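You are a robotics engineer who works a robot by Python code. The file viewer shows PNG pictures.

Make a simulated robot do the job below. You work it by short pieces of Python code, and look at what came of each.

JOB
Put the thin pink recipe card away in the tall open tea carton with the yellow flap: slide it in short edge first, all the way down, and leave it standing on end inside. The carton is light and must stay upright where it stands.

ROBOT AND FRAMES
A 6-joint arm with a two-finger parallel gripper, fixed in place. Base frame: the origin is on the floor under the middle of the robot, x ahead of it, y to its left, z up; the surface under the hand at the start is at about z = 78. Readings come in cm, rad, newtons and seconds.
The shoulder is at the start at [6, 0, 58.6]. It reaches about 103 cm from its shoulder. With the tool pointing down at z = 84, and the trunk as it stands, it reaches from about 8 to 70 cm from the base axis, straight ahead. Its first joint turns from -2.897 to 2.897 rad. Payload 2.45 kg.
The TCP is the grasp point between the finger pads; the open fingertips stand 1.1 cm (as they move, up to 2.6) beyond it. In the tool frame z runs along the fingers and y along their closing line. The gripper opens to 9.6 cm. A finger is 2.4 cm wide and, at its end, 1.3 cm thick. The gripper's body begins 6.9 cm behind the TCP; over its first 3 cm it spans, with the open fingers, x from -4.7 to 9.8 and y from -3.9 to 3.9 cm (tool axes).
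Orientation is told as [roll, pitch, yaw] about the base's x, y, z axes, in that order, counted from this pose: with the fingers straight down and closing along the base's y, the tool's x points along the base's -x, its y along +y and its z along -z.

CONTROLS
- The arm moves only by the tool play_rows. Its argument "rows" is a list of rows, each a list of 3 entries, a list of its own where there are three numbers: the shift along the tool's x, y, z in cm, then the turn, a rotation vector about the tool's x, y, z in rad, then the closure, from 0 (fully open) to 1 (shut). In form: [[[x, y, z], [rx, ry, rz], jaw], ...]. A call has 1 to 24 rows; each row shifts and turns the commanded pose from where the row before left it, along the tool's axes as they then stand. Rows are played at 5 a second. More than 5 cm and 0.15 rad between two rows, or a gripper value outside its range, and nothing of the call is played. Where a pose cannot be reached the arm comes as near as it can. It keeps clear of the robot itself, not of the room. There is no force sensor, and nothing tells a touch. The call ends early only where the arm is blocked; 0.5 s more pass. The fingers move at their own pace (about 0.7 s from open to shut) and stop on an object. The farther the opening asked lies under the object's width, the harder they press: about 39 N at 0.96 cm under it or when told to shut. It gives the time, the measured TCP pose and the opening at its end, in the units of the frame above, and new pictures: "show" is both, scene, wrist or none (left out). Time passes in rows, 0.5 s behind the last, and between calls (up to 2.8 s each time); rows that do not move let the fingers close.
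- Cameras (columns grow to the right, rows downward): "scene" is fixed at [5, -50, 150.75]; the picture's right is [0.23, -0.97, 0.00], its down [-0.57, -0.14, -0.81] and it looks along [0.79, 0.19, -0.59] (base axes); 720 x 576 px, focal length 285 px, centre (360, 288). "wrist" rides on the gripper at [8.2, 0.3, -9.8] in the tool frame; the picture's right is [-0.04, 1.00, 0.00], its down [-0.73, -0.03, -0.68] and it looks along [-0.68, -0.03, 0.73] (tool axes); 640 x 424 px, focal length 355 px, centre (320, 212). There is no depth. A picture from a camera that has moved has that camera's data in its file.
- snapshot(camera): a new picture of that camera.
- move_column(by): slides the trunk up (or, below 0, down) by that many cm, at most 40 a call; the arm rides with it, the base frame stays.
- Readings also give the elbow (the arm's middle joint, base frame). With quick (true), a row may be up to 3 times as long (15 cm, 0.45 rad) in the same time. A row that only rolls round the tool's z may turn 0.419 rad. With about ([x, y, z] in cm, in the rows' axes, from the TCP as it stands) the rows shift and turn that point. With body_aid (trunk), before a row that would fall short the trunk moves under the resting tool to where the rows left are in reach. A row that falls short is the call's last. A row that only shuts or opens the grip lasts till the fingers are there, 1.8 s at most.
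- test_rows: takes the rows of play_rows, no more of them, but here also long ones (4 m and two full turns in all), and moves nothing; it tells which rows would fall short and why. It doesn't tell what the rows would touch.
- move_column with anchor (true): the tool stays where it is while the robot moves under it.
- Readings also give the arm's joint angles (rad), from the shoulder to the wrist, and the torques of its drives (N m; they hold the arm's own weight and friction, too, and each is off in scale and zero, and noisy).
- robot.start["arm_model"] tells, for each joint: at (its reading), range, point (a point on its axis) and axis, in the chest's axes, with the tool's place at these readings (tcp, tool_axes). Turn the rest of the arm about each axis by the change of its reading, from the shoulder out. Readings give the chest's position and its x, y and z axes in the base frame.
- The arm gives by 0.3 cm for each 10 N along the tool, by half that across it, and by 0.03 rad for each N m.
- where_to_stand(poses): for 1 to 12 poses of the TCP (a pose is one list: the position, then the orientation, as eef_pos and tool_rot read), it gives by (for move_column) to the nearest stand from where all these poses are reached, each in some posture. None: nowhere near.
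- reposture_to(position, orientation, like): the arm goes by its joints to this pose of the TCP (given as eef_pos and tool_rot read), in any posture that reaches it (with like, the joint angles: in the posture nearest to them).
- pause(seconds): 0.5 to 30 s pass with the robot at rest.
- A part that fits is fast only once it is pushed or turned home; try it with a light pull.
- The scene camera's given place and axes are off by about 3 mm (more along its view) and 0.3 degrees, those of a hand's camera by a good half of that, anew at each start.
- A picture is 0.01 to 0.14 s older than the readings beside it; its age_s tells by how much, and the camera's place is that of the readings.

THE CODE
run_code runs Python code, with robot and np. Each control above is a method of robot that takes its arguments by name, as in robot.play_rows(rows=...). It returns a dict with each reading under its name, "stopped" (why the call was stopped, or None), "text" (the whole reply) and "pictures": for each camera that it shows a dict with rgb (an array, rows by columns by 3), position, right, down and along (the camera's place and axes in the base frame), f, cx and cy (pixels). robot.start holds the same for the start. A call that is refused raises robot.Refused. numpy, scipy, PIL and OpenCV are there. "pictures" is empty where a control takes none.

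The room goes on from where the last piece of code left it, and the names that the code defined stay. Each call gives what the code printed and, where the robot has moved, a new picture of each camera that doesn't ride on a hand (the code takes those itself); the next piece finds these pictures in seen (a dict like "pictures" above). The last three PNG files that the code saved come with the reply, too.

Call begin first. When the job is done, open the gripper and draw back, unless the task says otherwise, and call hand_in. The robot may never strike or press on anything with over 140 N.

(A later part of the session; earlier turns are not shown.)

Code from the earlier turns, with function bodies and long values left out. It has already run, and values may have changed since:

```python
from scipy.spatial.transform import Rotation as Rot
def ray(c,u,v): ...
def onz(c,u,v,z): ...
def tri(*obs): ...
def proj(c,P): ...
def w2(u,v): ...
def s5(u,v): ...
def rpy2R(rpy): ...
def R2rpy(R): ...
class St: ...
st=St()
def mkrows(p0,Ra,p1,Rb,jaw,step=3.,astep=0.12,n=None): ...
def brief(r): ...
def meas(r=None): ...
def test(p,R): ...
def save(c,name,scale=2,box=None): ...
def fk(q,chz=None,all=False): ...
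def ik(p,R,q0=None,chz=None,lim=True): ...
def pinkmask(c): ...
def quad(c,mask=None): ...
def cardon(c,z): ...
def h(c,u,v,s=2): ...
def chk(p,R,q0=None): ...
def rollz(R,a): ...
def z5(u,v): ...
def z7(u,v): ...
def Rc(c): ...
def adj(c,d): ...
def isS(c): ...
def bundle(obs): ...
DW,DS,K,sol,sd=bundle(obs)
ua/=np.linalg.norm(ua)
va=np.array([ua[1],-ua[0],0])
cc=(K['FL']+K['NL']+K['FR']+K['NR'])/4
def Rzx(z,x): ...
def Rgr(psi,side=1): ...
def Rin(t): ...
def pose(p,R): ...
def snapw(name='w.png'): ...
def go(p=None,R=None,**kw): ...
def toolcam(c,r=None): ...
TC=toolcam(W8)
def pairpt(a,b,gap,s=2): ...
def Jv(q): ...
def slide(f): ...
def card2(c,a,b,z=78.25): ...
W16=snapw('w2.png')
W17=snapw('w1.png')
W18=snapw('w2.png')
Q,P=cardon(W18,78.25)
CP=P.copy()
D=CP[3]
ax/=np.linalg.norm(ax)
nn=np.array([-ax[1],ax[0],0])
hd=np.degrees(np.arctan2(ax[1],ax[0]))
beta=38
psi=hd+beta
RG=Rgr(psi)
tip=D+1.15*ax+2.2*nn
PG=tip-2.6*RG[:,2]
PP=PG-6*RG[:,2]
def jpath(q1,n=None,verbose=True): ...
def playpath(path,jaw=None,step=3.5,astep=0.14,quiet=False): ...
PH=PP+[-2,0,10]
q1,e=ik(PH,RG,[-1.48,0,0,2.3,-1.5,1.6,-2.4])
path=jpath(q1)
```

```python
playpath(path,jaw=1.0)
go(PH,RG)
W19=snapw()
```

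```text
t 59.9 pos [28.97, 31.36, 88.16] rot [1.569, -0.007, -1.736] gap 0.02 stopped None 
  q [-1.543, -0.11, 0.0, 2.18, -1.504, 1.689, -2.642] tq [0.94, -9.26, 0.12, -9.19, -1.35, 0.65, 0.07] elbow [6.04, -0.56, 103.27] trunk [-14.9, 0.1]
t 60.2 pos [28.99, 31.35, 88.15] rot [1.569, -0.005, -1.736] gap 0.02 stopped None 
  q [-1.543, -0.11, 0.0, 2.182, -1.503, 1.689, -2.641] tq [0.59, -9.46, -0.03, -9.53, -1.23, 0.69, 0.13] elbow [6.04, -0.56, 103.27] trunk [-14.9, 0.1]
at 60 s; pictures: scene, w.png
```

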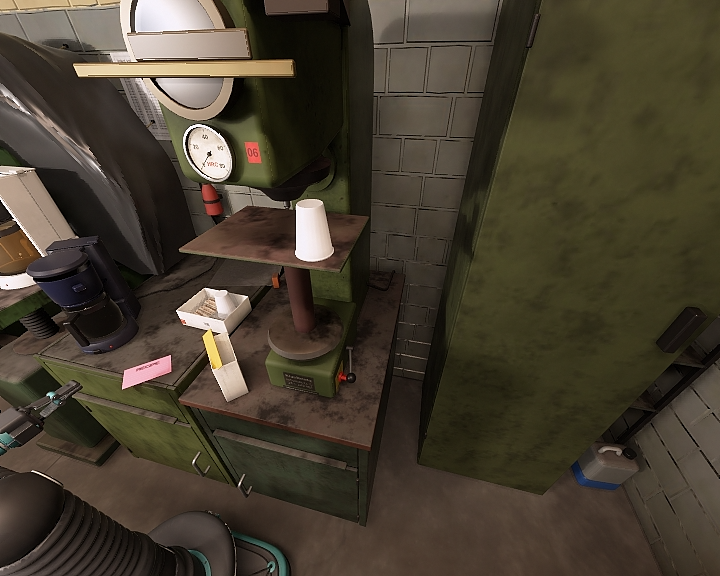

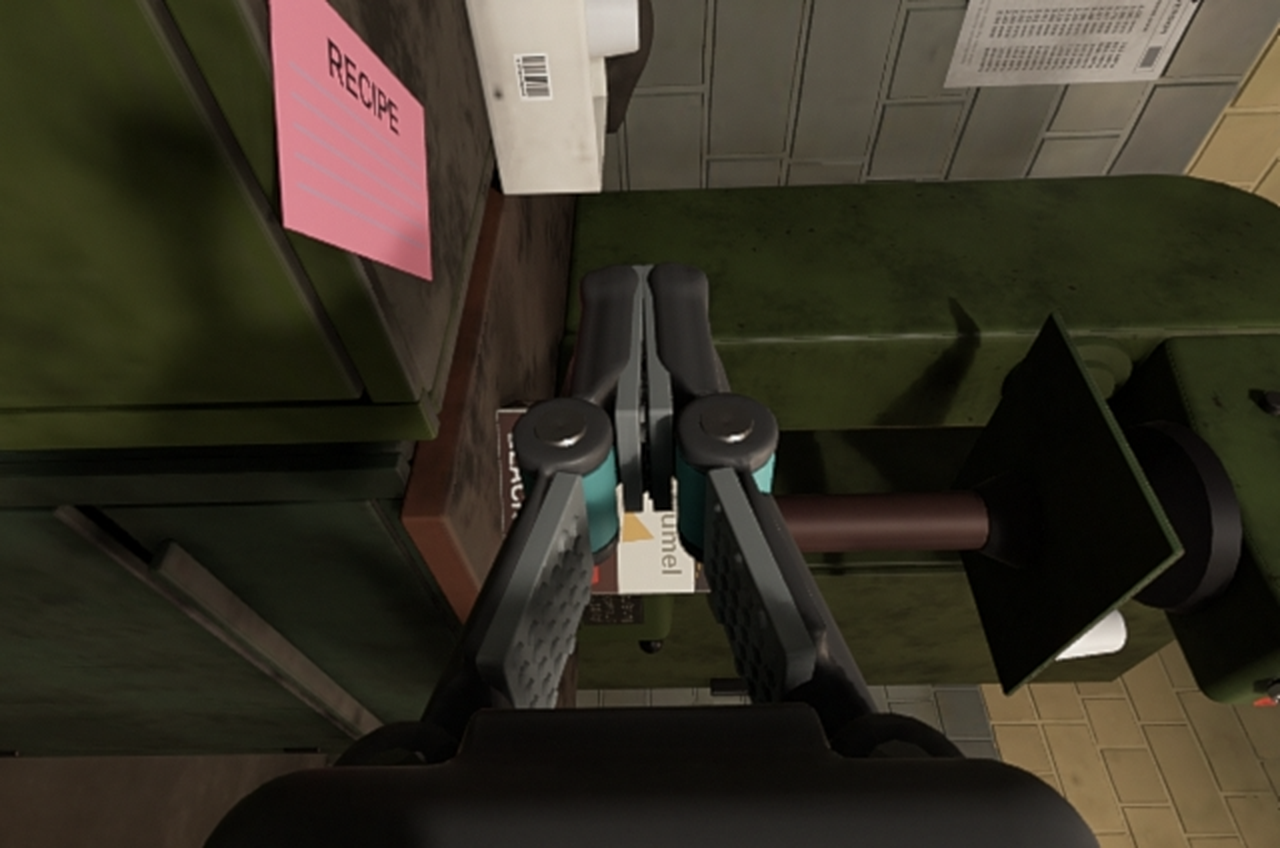

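```python
def onx(c,u,v,x):
    o,d=ray(c,u,v); return o+d*(x-o[0])/d[0]
for u in [(644,266),(582,285),(707,282),(578,370),(720,365),(516,440),(778,435),(563,428),(727,422)]: print(u,onx(*h(TC,*u),1.2),onx(*h(TC,*u),0.6))
print([onz(*h(W19,*u),78.25) for u in [(284,228),(432,280),(423,107)]])
go(PP+[0,0,3],RG,jaw=0.68,step=2,quiet=True)
W20=snapw('w1.png')
go(PP,RG,step=1.5)
W21=snapw('w2.png')
```

```text
(644, 266) [1.2  0.09 2.44] [0.6  0.07 3.47]
(582, 285) [ 1.2  -1.09  1.82] [ 0.6  -1.21  2.8 ]
(707, 282) [1.2  1.28 1.78] [0.6  1.36 2.75]
(578, 370) [ 1.2  -1.   -0.77] [ 0.6  -1.11 -0.02]
(720, 365) [ 1.2   1.32 -0.76] [0.6 1.4 0. ]
(516, 440) [ 1.2  -1.82 -2.39] [ 0.6  -1.99 -1.76]
(778, 435) [ 1.2   2.02 -2.43] [ 0.6   2.16 -1.81]
(563, 428) [ 1.2  -1.14 -2.16] [ 0.6  -1.26 -1.51]
(727, 422) [ 1.2   1.31 -2.13] [ 0.6   1.39 -1.48]
[array([36.52, 29.67, 78.25]), array([45.32, 20.25, 78.25]), array([50.91, 25.38, 78.25])]
t 62.3 pos [30.76, 31.42, 78.04] rot [1.571, -0.005, -1.736] gap 3.08 stopped None 
  q [-1.487, 0.033, 0.0, 2.335, -1.513, 1.627, -2.346] tq [0.15, -11.76, 0.31, -8.14, -0.94, 1.01, 0.05] elbow [6.6, 5.21, 102.92] trunk [-14.9, 0.1]
at 62 s; pictures: scene, w1.png, w2.png
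```

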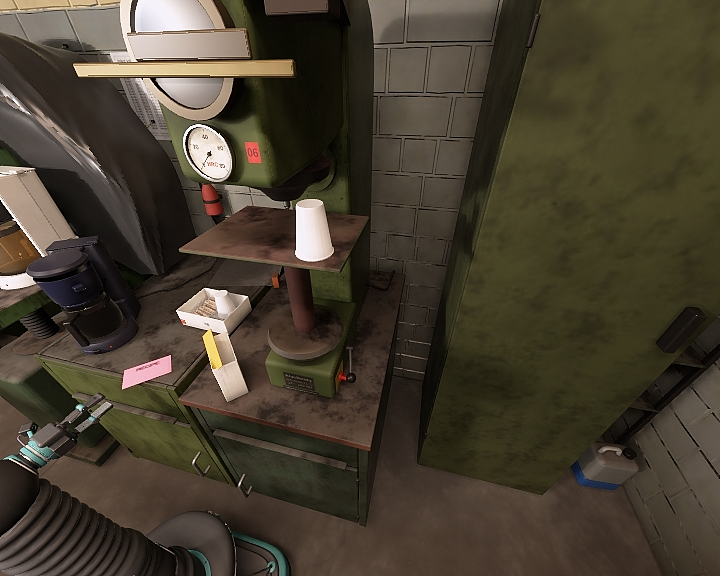

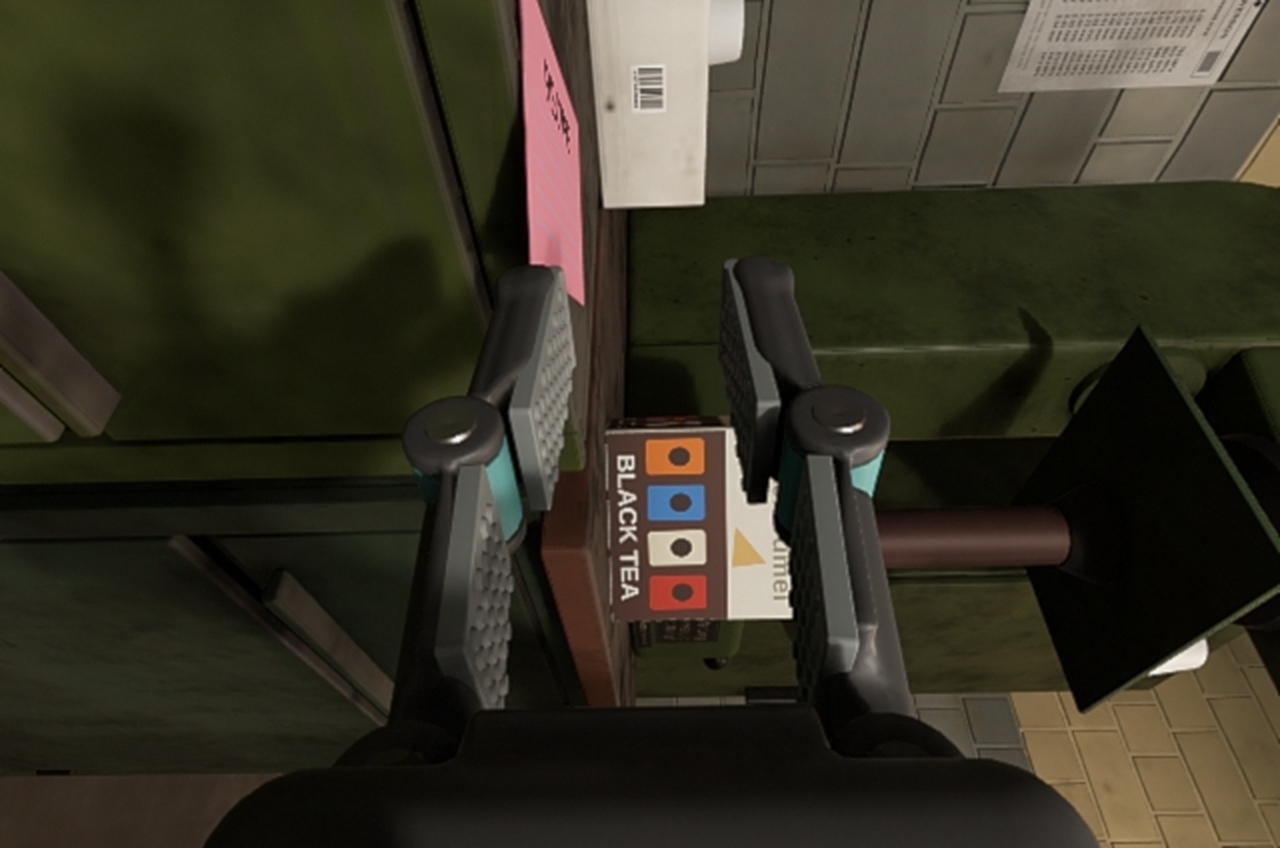

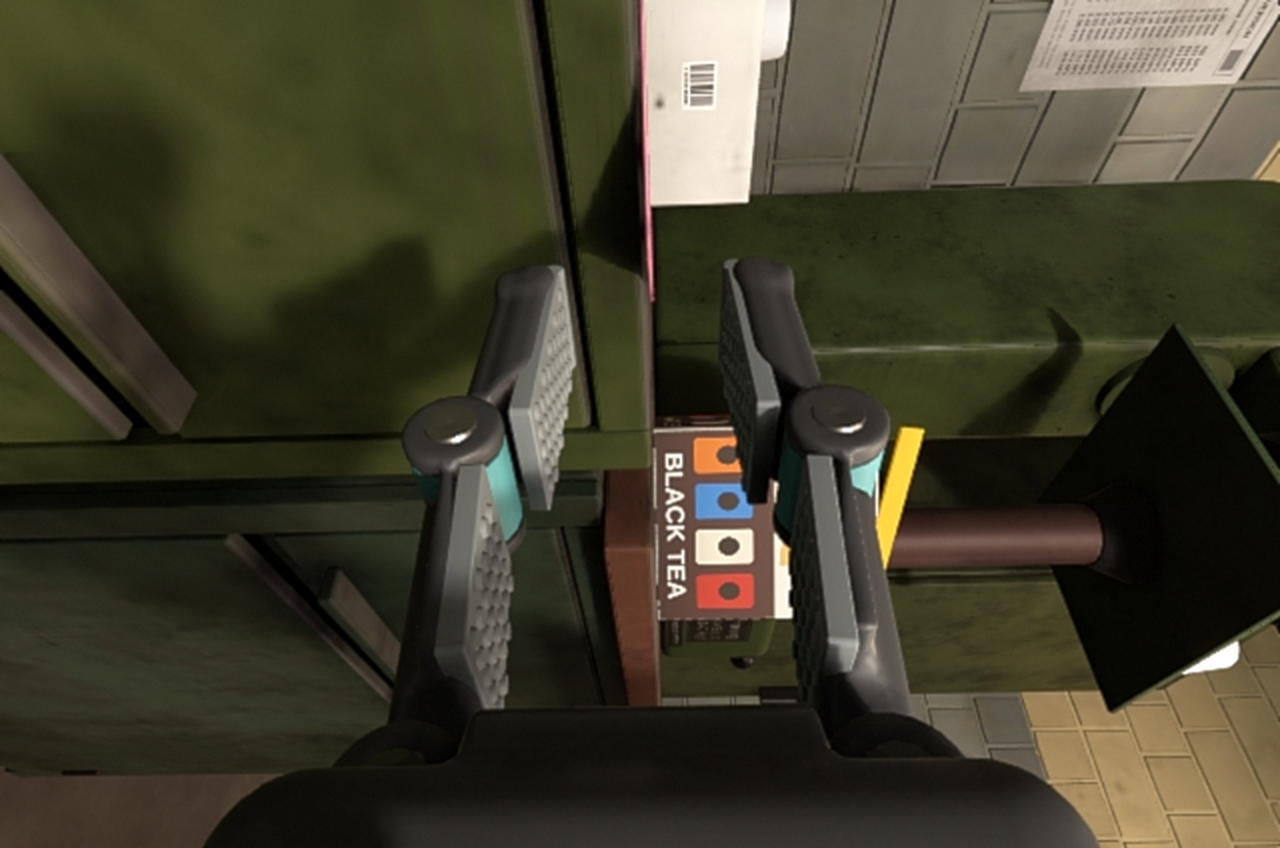

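```python
Q18=cardon(W18,78.25)[0]
Dn,e=tri((W18,*Q18[3]),h(W17,978,89),h(W19,284,228));print(Dn,e)
An,e=tri((W18,*Q18[0]),h(W17,373,85),h(W19,432,280),h(W20,584,304));print(An,e,np.linalg.norm(An-Dn))
ax=An-Dn;ax[2]=0;ax/=np.linalg.norm(ax);nn=np.array([-ax[1],ax[0],0]);print(np.degrees(np.arctan2(ax[1],ax[0])))
tip=Dn+1.15*ax+2.2*nn;PG=tip-2.6*RG[:,2];PG[2]=78.42;print(tip,PG)
go(PG-2.5*RG[:,2]+[0,0,0.6],step=1.5,quiet=True)
go(PG+[0,0,0.6],step=0.8)
W22=snapw('w1.png')
save(W22,'a.png',5,(230,20,420,220))
```

```text
[36.91 29.39 78.04] [0.07 0.06 0.03]
[45.59 19.99 78.13] [0.13 0.02 0.03 0.11] 12.800632724055784
-47.30765297831526
[39.31 30.04 78.04] [36.74 30.47 78.42]
t 64.5 pos [36.73, 30.57, 78.89] rot [1.569, -0.005, -1.736] gap 3.08 stopped None 
  q [-1.316, 0.023, 0.0, 2.32, -1.632, 1.504, -2.374] tq [0.64, -11.5, -0.08, -8.17, -1.08, 1.02, 0.14] elbow [7.22, 4.67, 102.89] trunk [-14.9, 0.1]
at 64 s; pictures: scene, w1.png, a.png
```

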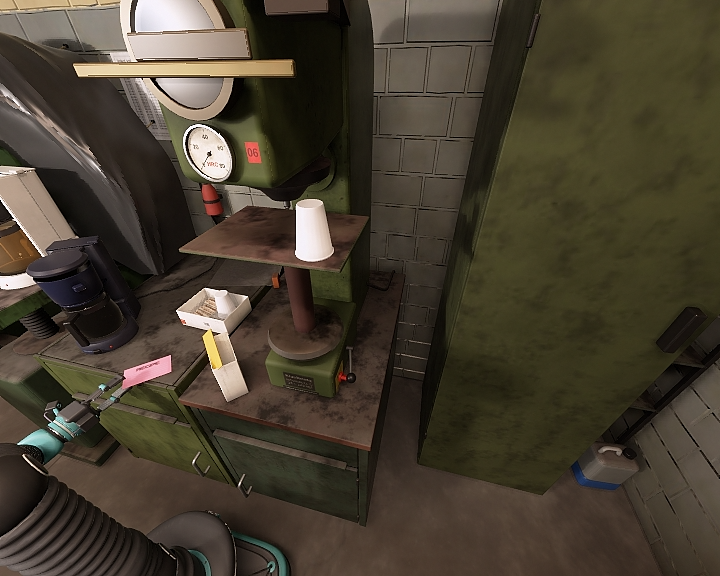

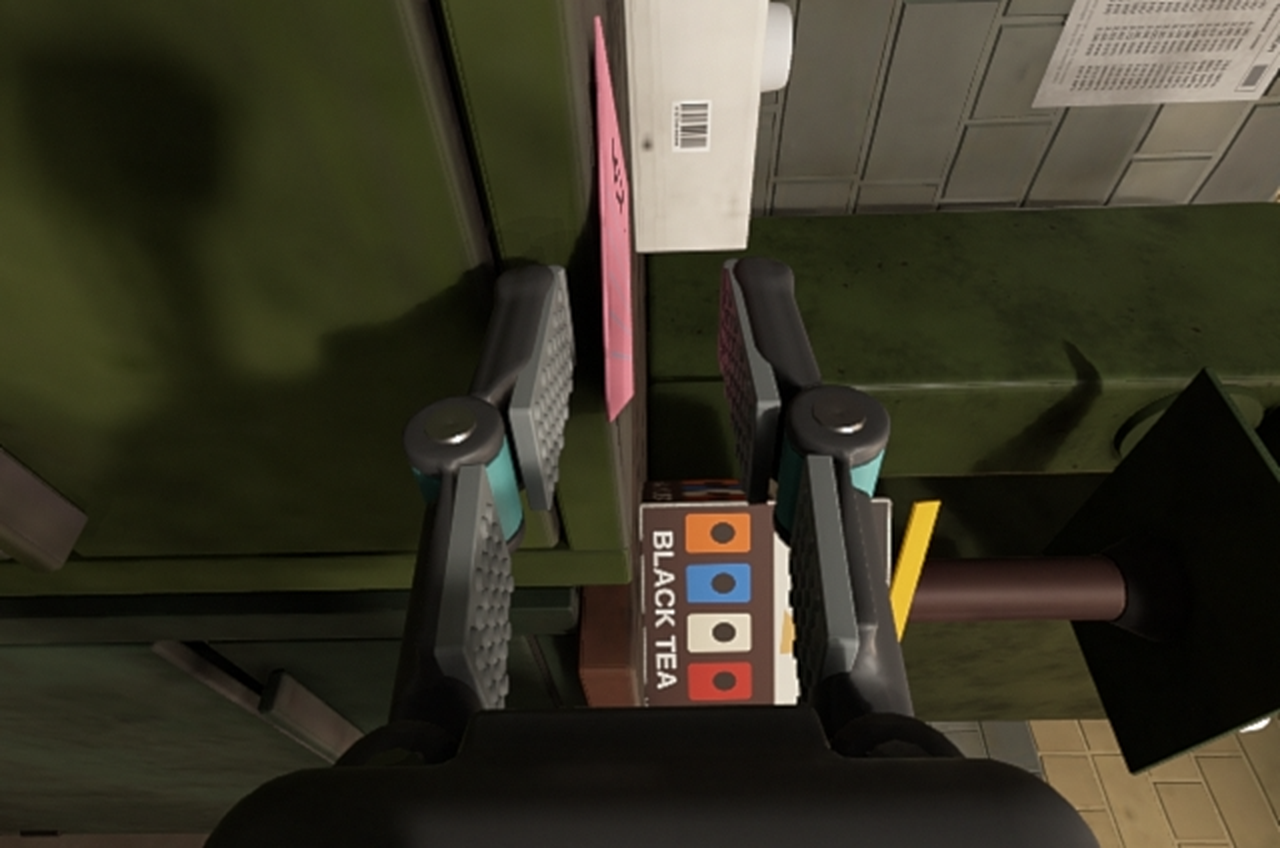

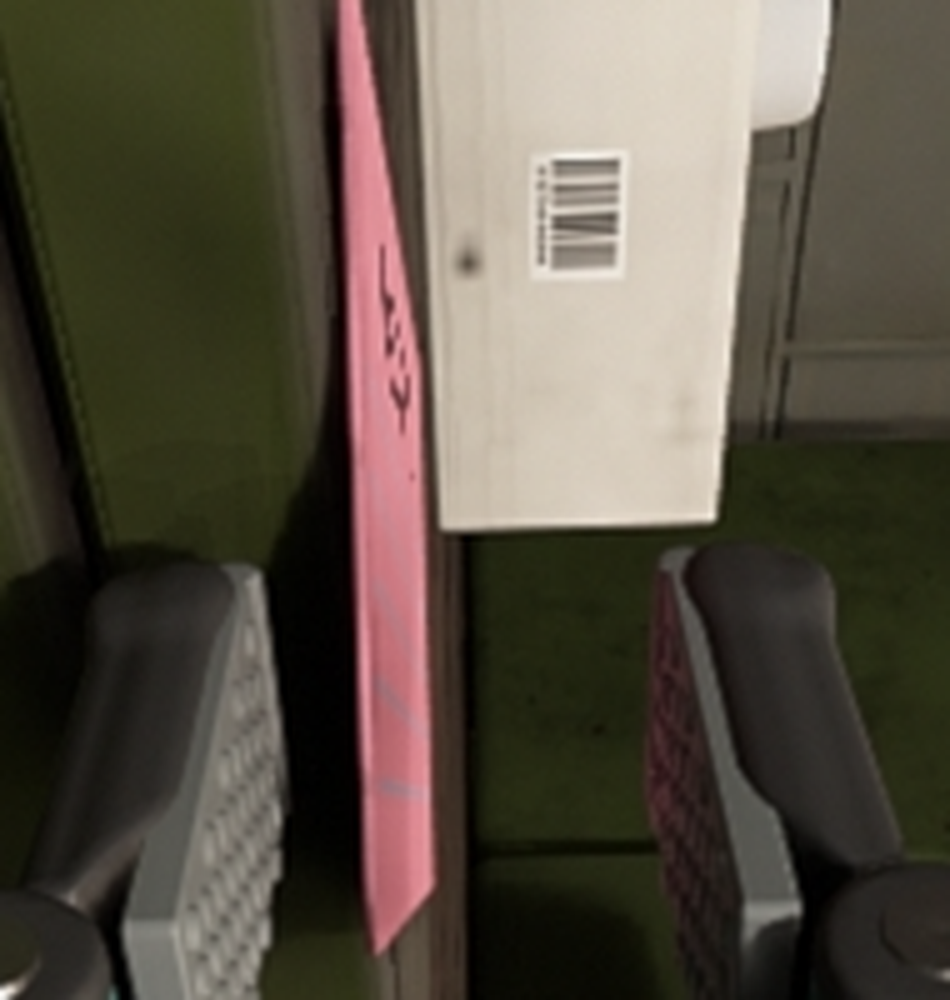

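```python
print(proj(W22,Dn)*2+.5,proj(W22,An)*2+.5,proj(W22,Dn+7.62*nn)*2+.5)
go(PG,step=0.3)
rows=[[[0,0,0],[0,0,0],j] for j in (0.74,0.8,0.85,0.9,0.94,0.97,1,1,1)]
r=robot.play_rows(rows=rows);st.last=r;st.jaw=1.;brief(r)
W23=snapw('w1.png')
```

```text
[603.74 419.52] [631.13 391.39] [590.92  11.99]
t 65.1 pos [36.91, 30.52, 78.42] rot [1.569, -0.005, -1.736] gap 3.08 stopped None 
  q [-1.316, 0.033, 0.0, 2.325, -1.634, 1.506, -2.356] tq [0.61, -11.51, 0.1, -8.28, -1.06, 1.11, 0.11] elbow [7.41, 5.19, 102.49] trunk [-14.9, 0.1]
t 69.3 pos [36.73, 30.6, 78.43] rot [1.569, -0.007, -1.736] gap 0.24 stopped None 
  q [-1.316, 0.033, 0.0, 2.328, -1.634, 1.508, -2.354] tq [0.59, -11.69, 0.15, -8.23, -1.07, 1.09, 0.09] elbow [7.41, 5.19, 102.49] trunk [-14.9, 0.1]
at 69 s; pictures: scene, w1.png
```

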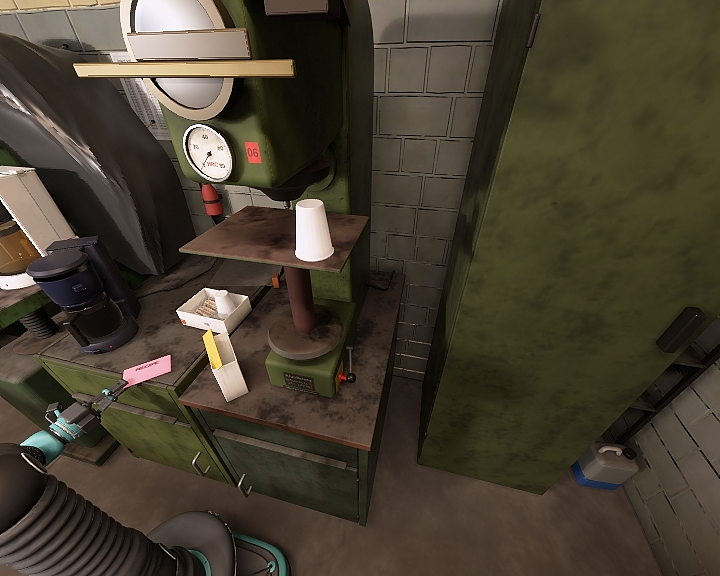

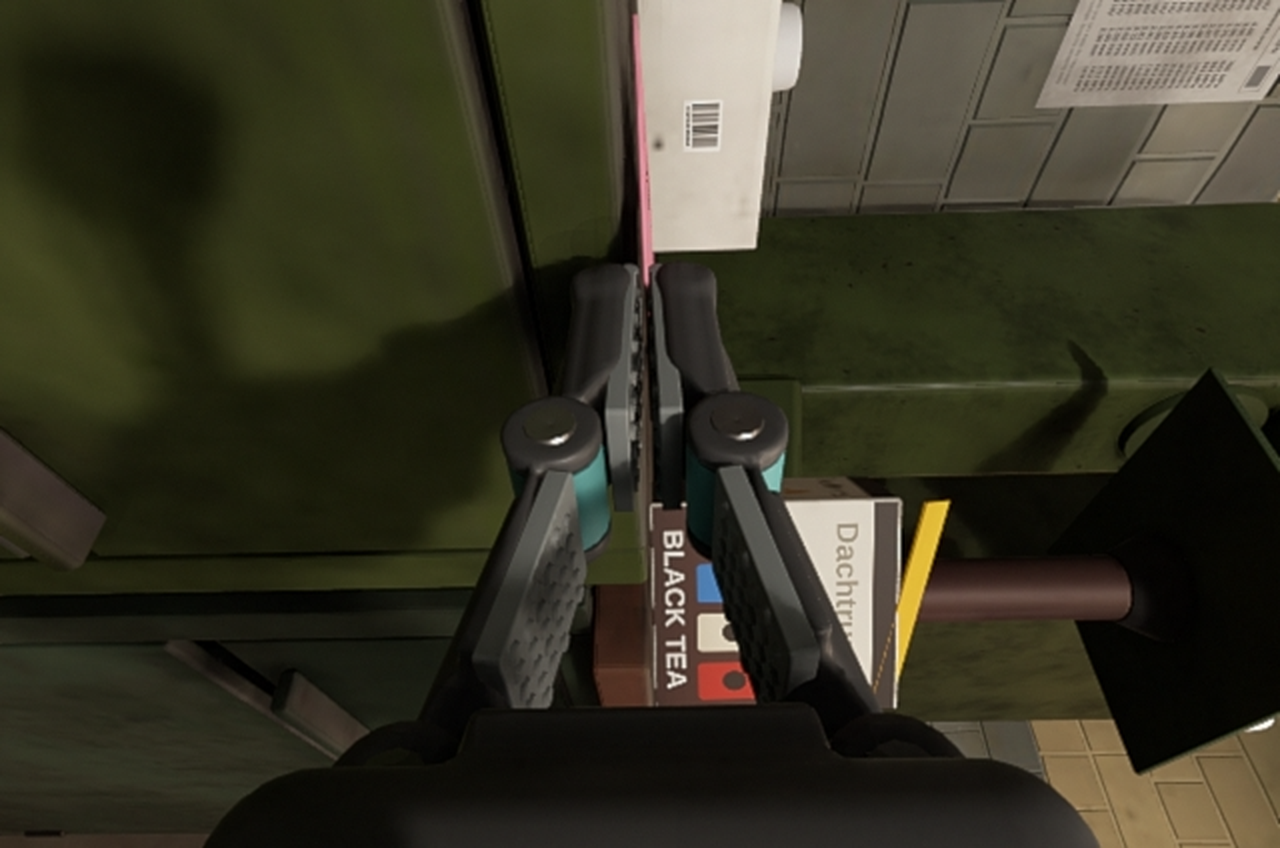

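```python
r=robot.pause(seconds=1);print(r['finger_gap'])
pG,RGm=meas(r)
go(st.p+[0,0,1.5],step=0.4)
W24=snapw('w1.png')
S3=robot.snapshot(camera='scene')['pictures']['scene'];save(S3,'a.png',7,(70,335,200,425))
```

```text
0.24
t 71.4 pos [36.8, 30.45, 79.83] rot [1.569, -0.007, -1.736] gap 0.24 stopped None 
  q [-1.316, 0.007, 0.0, 2.307, -1.63, 1.504, -2.402] tq [0.35, -11.09, 0.14, -8.44, -1.14, 0.96, 0.05] elbow [6.91, 4.4, 102.89] trunk [-14.9, 0.1]
at 71 s; pictures: scene, w1.png, a.png
```

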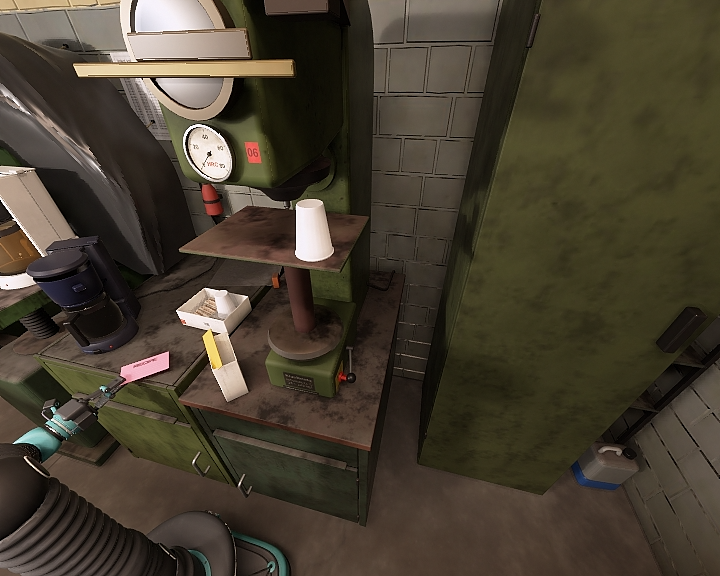

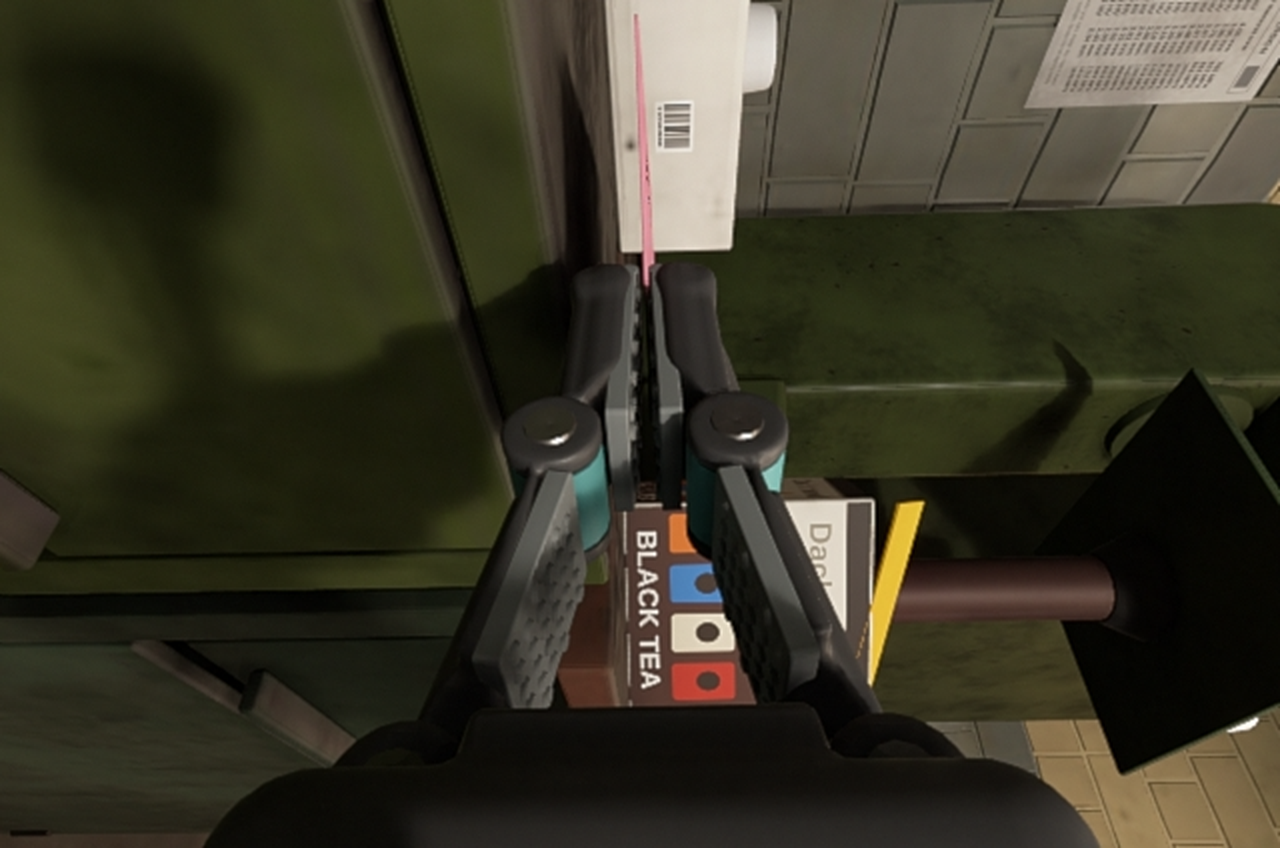

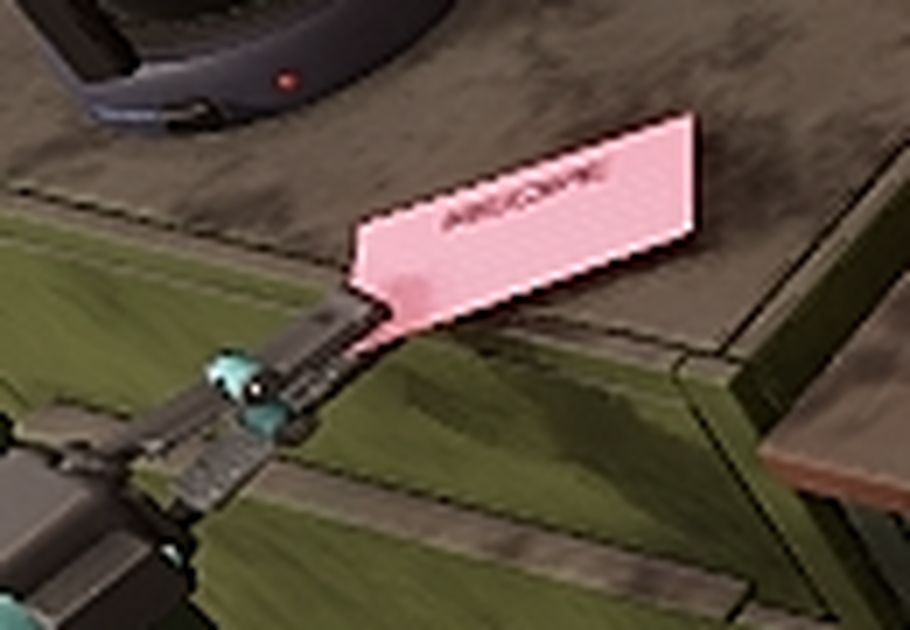

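```python
cw=np.array([An,An+7.62*nn,Dn+7.62*nn,Dn]);cw[0]=Dn+12.7*ax;cw[1]=cw[0]+7.62*nn
CT=(cw-pG)@RGm;CT[:,1]=0;print(CT)
print([proj(TC,x)*2+.5 for x in CT])
beta=np.degrees(np.arctan2(-(CT[0]-CT[3])[0],(CT[0]-CT[3])[2]));print(beta)
go([32,30,96],step=2)
PSt=np.array([32,12,108.]);RSt=Rin(45)
q1,e=ik(PSt,RSt,[-0.2,-0.4,0,1.5,0.5,1.4,2.5]);print(q1,e)
path=jpath(q1,verbose=False)
for i,(P_,R_) in enumerate(path):
    if i%4==0 or i==len(path)-1:
        c=P_+CT@R_.T;print(i,P_,'card min',c.min(0),'max',c.max(0),'cam',P_+R_@[8.4,0,-9.9])
```

```text
[[-8.95  0.   10.41]
 [-2.93  0.   15.08]
 [ 4.86  0.    5.05]
 [-1.16  0.    0.38]]
[array([650.18, 395.09]), array([644.1 , 187.26]), array([631.89,  22.61]), array([644.02, 425.49])]
37.84127329534672
t 73.6 pos [32.02, 30.01, 95.98] rot [1.573, -0.002, -1.732] gap 0.24 stopped None 
  q [-1.447, -0.194, 0.0, 2.051, -1.56, 1.611, -2.855] tq [0.27, -7.25, 0.16, -10.0, -1.48, 0.42, 0.11] elbow [5.59, -4.01, 103.18] trunk [-14.9, 0.1]
[-0.06 -0.48  0.    1.5   0.5   1.49  2.53] 4.399255455622513e-14
0 [32.69 29.03 95.73] card min [32.83 18.26 94.32] max [46.88 32.76 96.09] cam [24.69 39.17 97.05]
4 [34.88 25.26 94.62] card min [34.81 15.14 87.93] max [47.84 27.41 96.22] cam [ 28.74  34.8  100.93]
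8 [36.21 21.8  93.57] card min [35.97 14.54 82.86] max [47.68 21.53 95.75] cam [ 31.8   28.66 103.67]
12 [36.83 18.79 92.67] card min [36.59 12.7  79.85] max [46.95 18.81 94.47] cam [ 33.18  21.76 104.77]
16 [36.93 16.34 92.03] card min [36.87 11.11 79.09] max [46.1  17.37 92.51] cam [ 32.66  15.42 104.26]
20 [36.66 14.46 91.75] card min [36.95  8.1  79.53] max [45.34 18.31 90.96] cam [ 30.56  10.89 102.64]
24 [36.19 13.12 91.89] card min [36.44  7.15 79.31] max [45.15 17.69 91.47] cam [ 27.72   8.88 100.76]
28 [35.64 12.27 92.52] card min [34.    8.14 79.8 ] max [46.77 15.39 92.42] cam [25.13  9.38 99.58]
32 [35.07 11.81 93.68] card min [32.45 10.52 80.79] max [47.19 12.02 93.73] cam [23.66 11.63 99.86]
36 [34.55 11.63 95.38] card min [32.06  8.64 82.2 ] max [46.06 13.45 95.39] cam [ 23.7   14.43 101.93]
40 [34.05 11.62 97.61] card min [32.74  6.4  84.07] max [43.52 16.05 97.4 ] cam [ 25.12  16.5  105.67]
44 [ 33.54  11.71 100.34] card min [34.02  6.11 86.55] max [40.19 17.68 99.81] cam [ 27.33  16.93 110.48]
48 [ 32.96  11.83 103.52] card min [33.    7.99 89.83] max [ 39.13  18.05 102.67] cam [ 29.55  15.39 115.53]
52 [ 32.22  11.96 107.07] card min [31.9  11.46 93.39] max [ 38.23  17.49 106.66] cam [ 31.05  12.21 119.99]
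53 [ 32.  12. 108.] card min [31.61 11.61 94.31] max [ 38.03  18.12 107.86] cam [ 31.26  11.24 120.94]
at 74 s; pictures: scene
```

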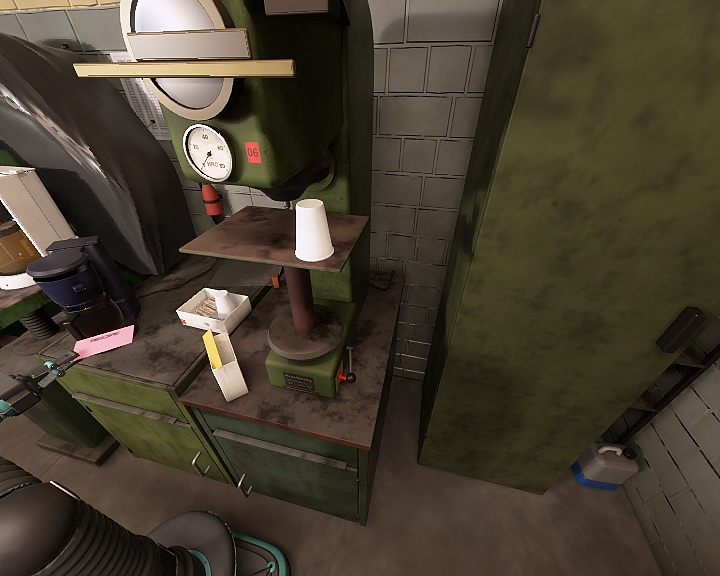

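```python
qa,e=ik(np.array([33,24,110.]),rollz(rpy2R([0,-1.15,0.0]),1.57),[-1.1,-0.3,0,1.6,-1.2,1.3,-2.8],lim=False);print(qa,e)
qa[6]=-2.2
qb=qa.copy();qb[6]=0.8
qs=[ik(st.p,st.R)[0],qa,qb,q1]
path=[]
for A_,B_ in zip(qs[:-1],qs[1:]):
    n=int(np.ceil(np.abs(B_-A_).max()/0.1))
    path+=[fk(A_+(B_-A_)*i/n) for i in range(1,n+1)]
for i,(P_,R_) in enumerate(path):
    if i%4==0 or i==len(path)-1:
        c=P_+CT@R_.T;print(i,P_,'card min',c.min(0),'max',c.max(0),'cam',P_+R_@[8.4,0,-9.9])
```

```text
[-1.29 -0.33  0.    1.55 -1.08  1.47 -3.58] 4.8707973885269635e-14
0 [32.57 29.22 97.74] card min [32.72 18.71 95.34] max [46.8  32.99 98.25] cam [ 24.47  39.11 100.01]
4 [ 33.44  25.91 105.48] card min [33.41 19.94 95.13] max [ 46.6   28.01 107.54] cam [ 26.98  31.53 115.23]
8 [ 33.  24. 110.] card min [32.88 23.97 97.59] max [ 45.57  24.06 112.38] cam [ 27.4   23.94 121.72]
12 [ 33.    24.   110.01] card min [32.91 22.08 98.25] max [ 45.67  27.54 112.02] cam [ 27.12  20.68 121.09]
16 [ 33.    24.   110.01] card min [ 33.02  20.49 100.1 ] max [ 45.94  30.46 111.01] cam [ 26.34  17.93 119.35]
20 [ 33.    24.   110.01] card min [ 33.18  19.46 102.85] max [ 46.34  32.36 109.52] cam [ 25.19  16.15 116.78]
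24 [ 33.    24.   110.01] card min [ 33.37  19.14 103.94] max [ 46.81  32.94 109.89] cam [ 23.84  15.6  113.77]
28 [ 33.  24. 110.] card min [ 33.55  19.59 104.97] max [ 47.27  32.11 110.3 ] cam [ 22.52  16.38 110.81]
32 [ 33.  24. 110.] card min [ 33.7   20.74 104.65] max [ 47.66  29.99 111.81] cam [ 21.42  18.36 108.36]
36 [ 33.  24. 110.] card min [ 33.79  22.4  103.75] max [ 47.9   26.93 113.46] cam [ 20.72  21.24 106.8 ]
40 [ 34.74  18.71 105.81] card min [35.56 15.96 98.17] max [ 48.19  19.84 106.42] cam [ 22.01  21.28 106.05]
44 [ 34.4   15.08 103.57] card min [34.92  8.52 92.48] max [ 45.21  19.16 103.66] cam [ 24.17  21.23 108.68]
48 [ 33.32  13.15 103.63] card min [33.66  6.68 90.4 ] max [ 41.12  18.99 103.11] cam [ 27.39  19.21 113.46]
52 [ 32.36  12.29 106.02] card min [32.17  9.96 92.56] max [ 38.58  17.98 105.04] cam [ 30.36  14.42 118.67]
54 [ 32.  12. 108.] card min [31.61 11.61 94.31] max [ 38.03  18.12 107.86] cam [ 31.26  11.24 120.94]
at 74 s; pictures: none, as the robot has not moved
```

```python
PSt=np.array([31,16,110.]);RSt=Rin(48)
q1,e=ik(PSt,RSt,q1);print(q1,e)
qs=[ik(st.p,st.R)[0],qa,qb,q1]
path=[]
for A_,B_ in zip(qs[:-1],qs[1:]):
    n=int(np.ceil(np.abs(B_-A_).max()/0.1))
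    path+=[fk(A_+(B_-A_)*i/n) for i in range(1,n+1)]
playpath(path,step=2.5)
W25=snapw('w1.png')
```

```text
[-0.31 -0.48  0.    1.46  0.36  1.39  2.73] 3.81807139491009e-14
t 92.1 pos [31.09, 16.05, 110.05] rot [0.0, 0.836, -2.343] gap 0.24 stopped None 
  q [-0.304, -0.475, 0.0, 1.456, 0.365, 1.4, 2.73] tq [0.03, 1.84, 0.31, -8.43, 0.44, -1.17, 0.05] elbow [-8.85, -4.51, 100.24] trunk [-14.9, 0.1]
at 92 s; pictures: scene, w1.png
```

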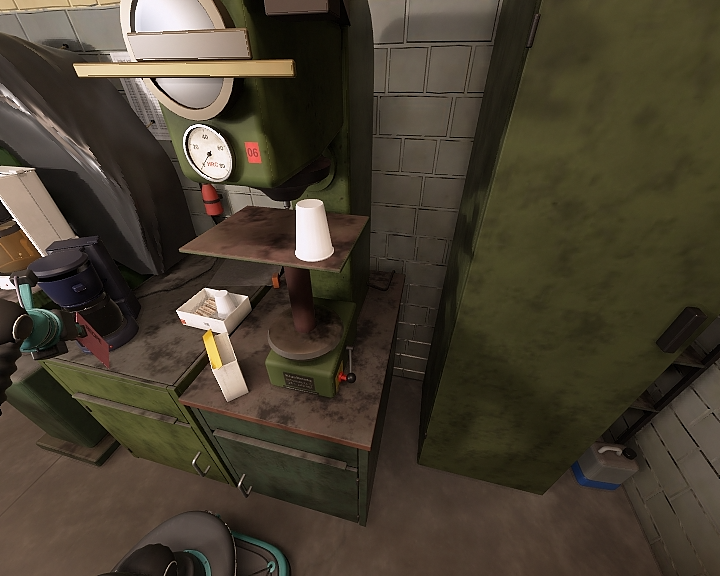

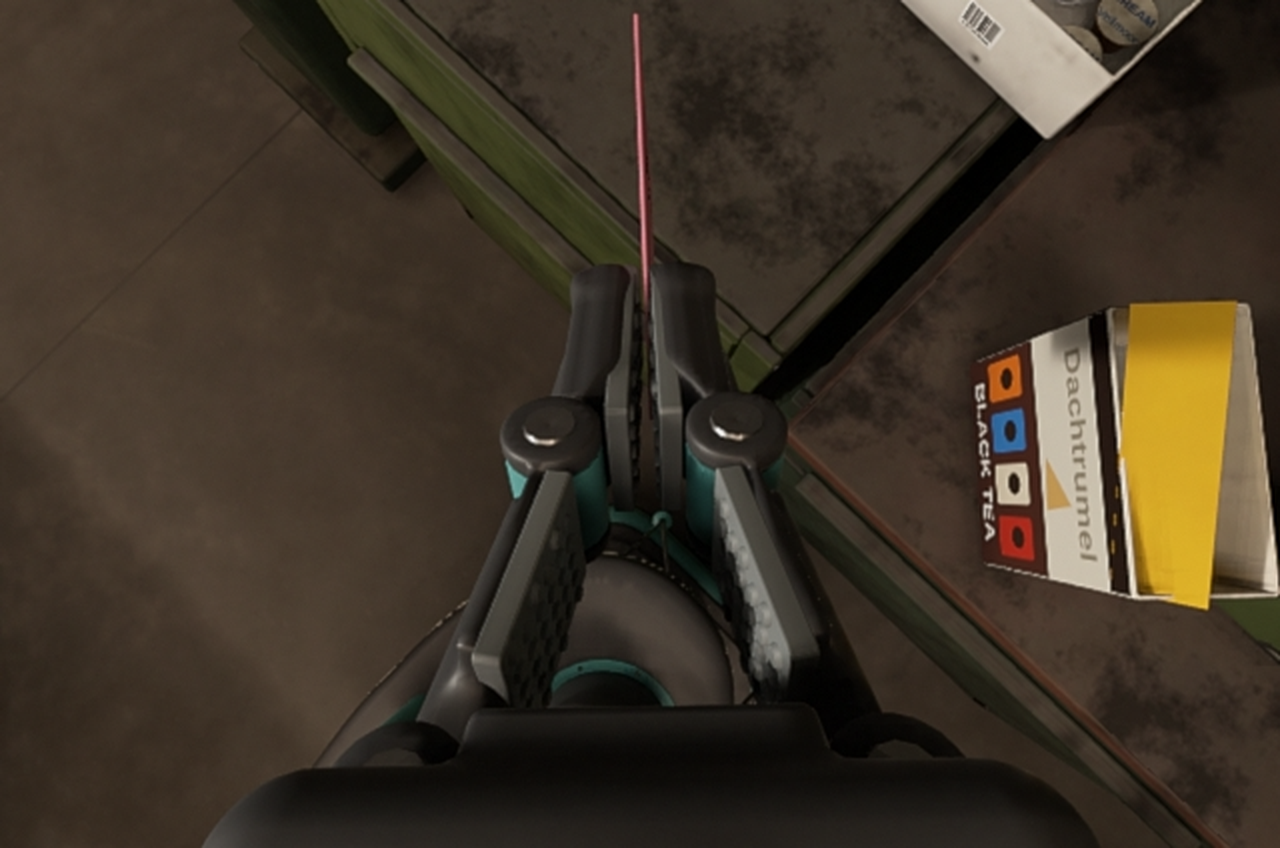

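```python
for k in ('NL','NR','FL','FR','flapN','flapF','flapFL','botNL','botFL'): print(k,proj(W25,K[k])*2+.5)
def uvz(u,v,z): return np.array([cc[0],cc[1],0])+u*ua+v*va+[0,0,z]
def touv(P): 
    P=np.asarray(P);d=P-cc;return np.stack([d@ua,d@va,P[...,2]],-1)
def rep(p=None,R=None):
    if p is None: p,R=meas()
    print('tcp',touv(p),'card ABCD',touv(p+CT@R.T).round(2).tolist(),'cam',p+R@[8.4,0,-9.9],'wrist',p-22.2*R[:,2])
R48=Rin(48)
print(touv(st.p))
rep(uvz(-12,1.1,108.3),R48)
test(uvz(-12,-8,108.5),R48);test(uvz(-12,1.1,108.3),R48)
```

```text
NL [1133.42  597.24]
NR [1276.39  593.92]
FL [1109.84  309.79]
FR [1244.75  302.39]
flapN [1207.09  607.81]
flapF [1235.51  300.14]
flapFL [1129.07  303.96]
botNL [984.75 562.94]
botFL [969.97 364.4 ]
[  0.55 -22.98 110.  ]
tcp [-12.    1.1 108.3] card ABCD [[-10.25, 1.1, 94.69], [-2.75, 1.1, 96.03], [-4.99, 1.1, 108.53], [-12.49, 1.1, 107.19]] cam [ 38.12 -11.08 121.17] wrist [ 27.75 -21.59 123.15]
would fall short: row 3, 4 (row 3: the arm would meet the robot's body; short by 5.0 cm and 0.0 rad; another posture of the arm reaches the last pose; with body_aid the robot looks for a place from which the rows are in reach)
every row is in reach
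at 92 s; pictures: scene
```

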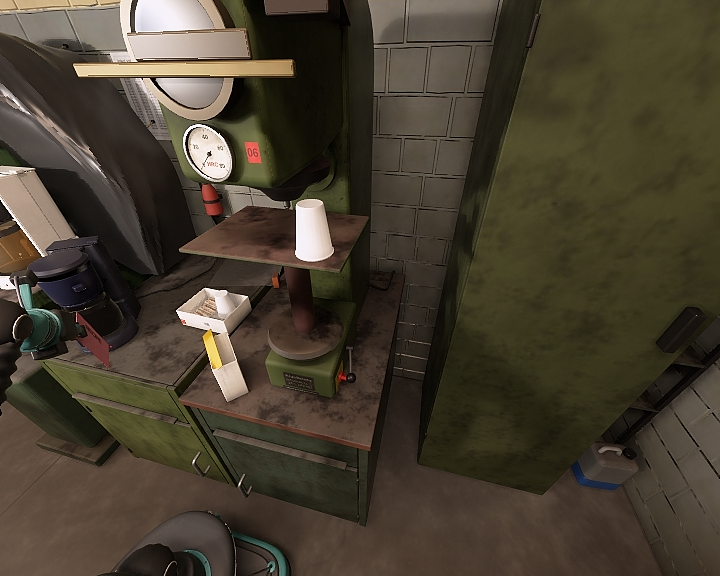

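```python
pa=st.p.copy();pb=uvz(-12,1.1,108.3)
go(pa+(pb-pa)*0.7,R48,step=1.5,quiet=True)
W26=snapw('w1.png')
go(pb,R48,step=0.8);rep()
W27=snapw('w2.png')
S4=robot.snapshot(camera='scene')['pictures']['scene'];save(S4,'a.png',4,(90,220,330,450))
```

```text
t 97.7 pos [39.62, -9.84, 108.37] rot [0.001, 0.836, -2.34] gap 0.24 stopped None 
  q [0.775, -0.148, 0.0, 1.276, 0.887, 1.862, 1.906] tq [0.45, -7.61, 0.09, -8.83, 1.08, -0.32, 0.05] elbow [4.37, 1.28, 103.17] trunk [-14.9, 0.1]
tcp [-11.8    1.3  108.37] card ABCD [[-10.07, 1.29, 94.75], [-2.57, 1.23, 96.08], [-4.79, 1.24, 108.59], [-12.29, 1.3, 107.26]] cam [ 38.42 -11.06 121.24] wrist [ 28.15 -21.66 123.25]
at 98 s; pictures: scene, w1.png, w2.png, a.png
```

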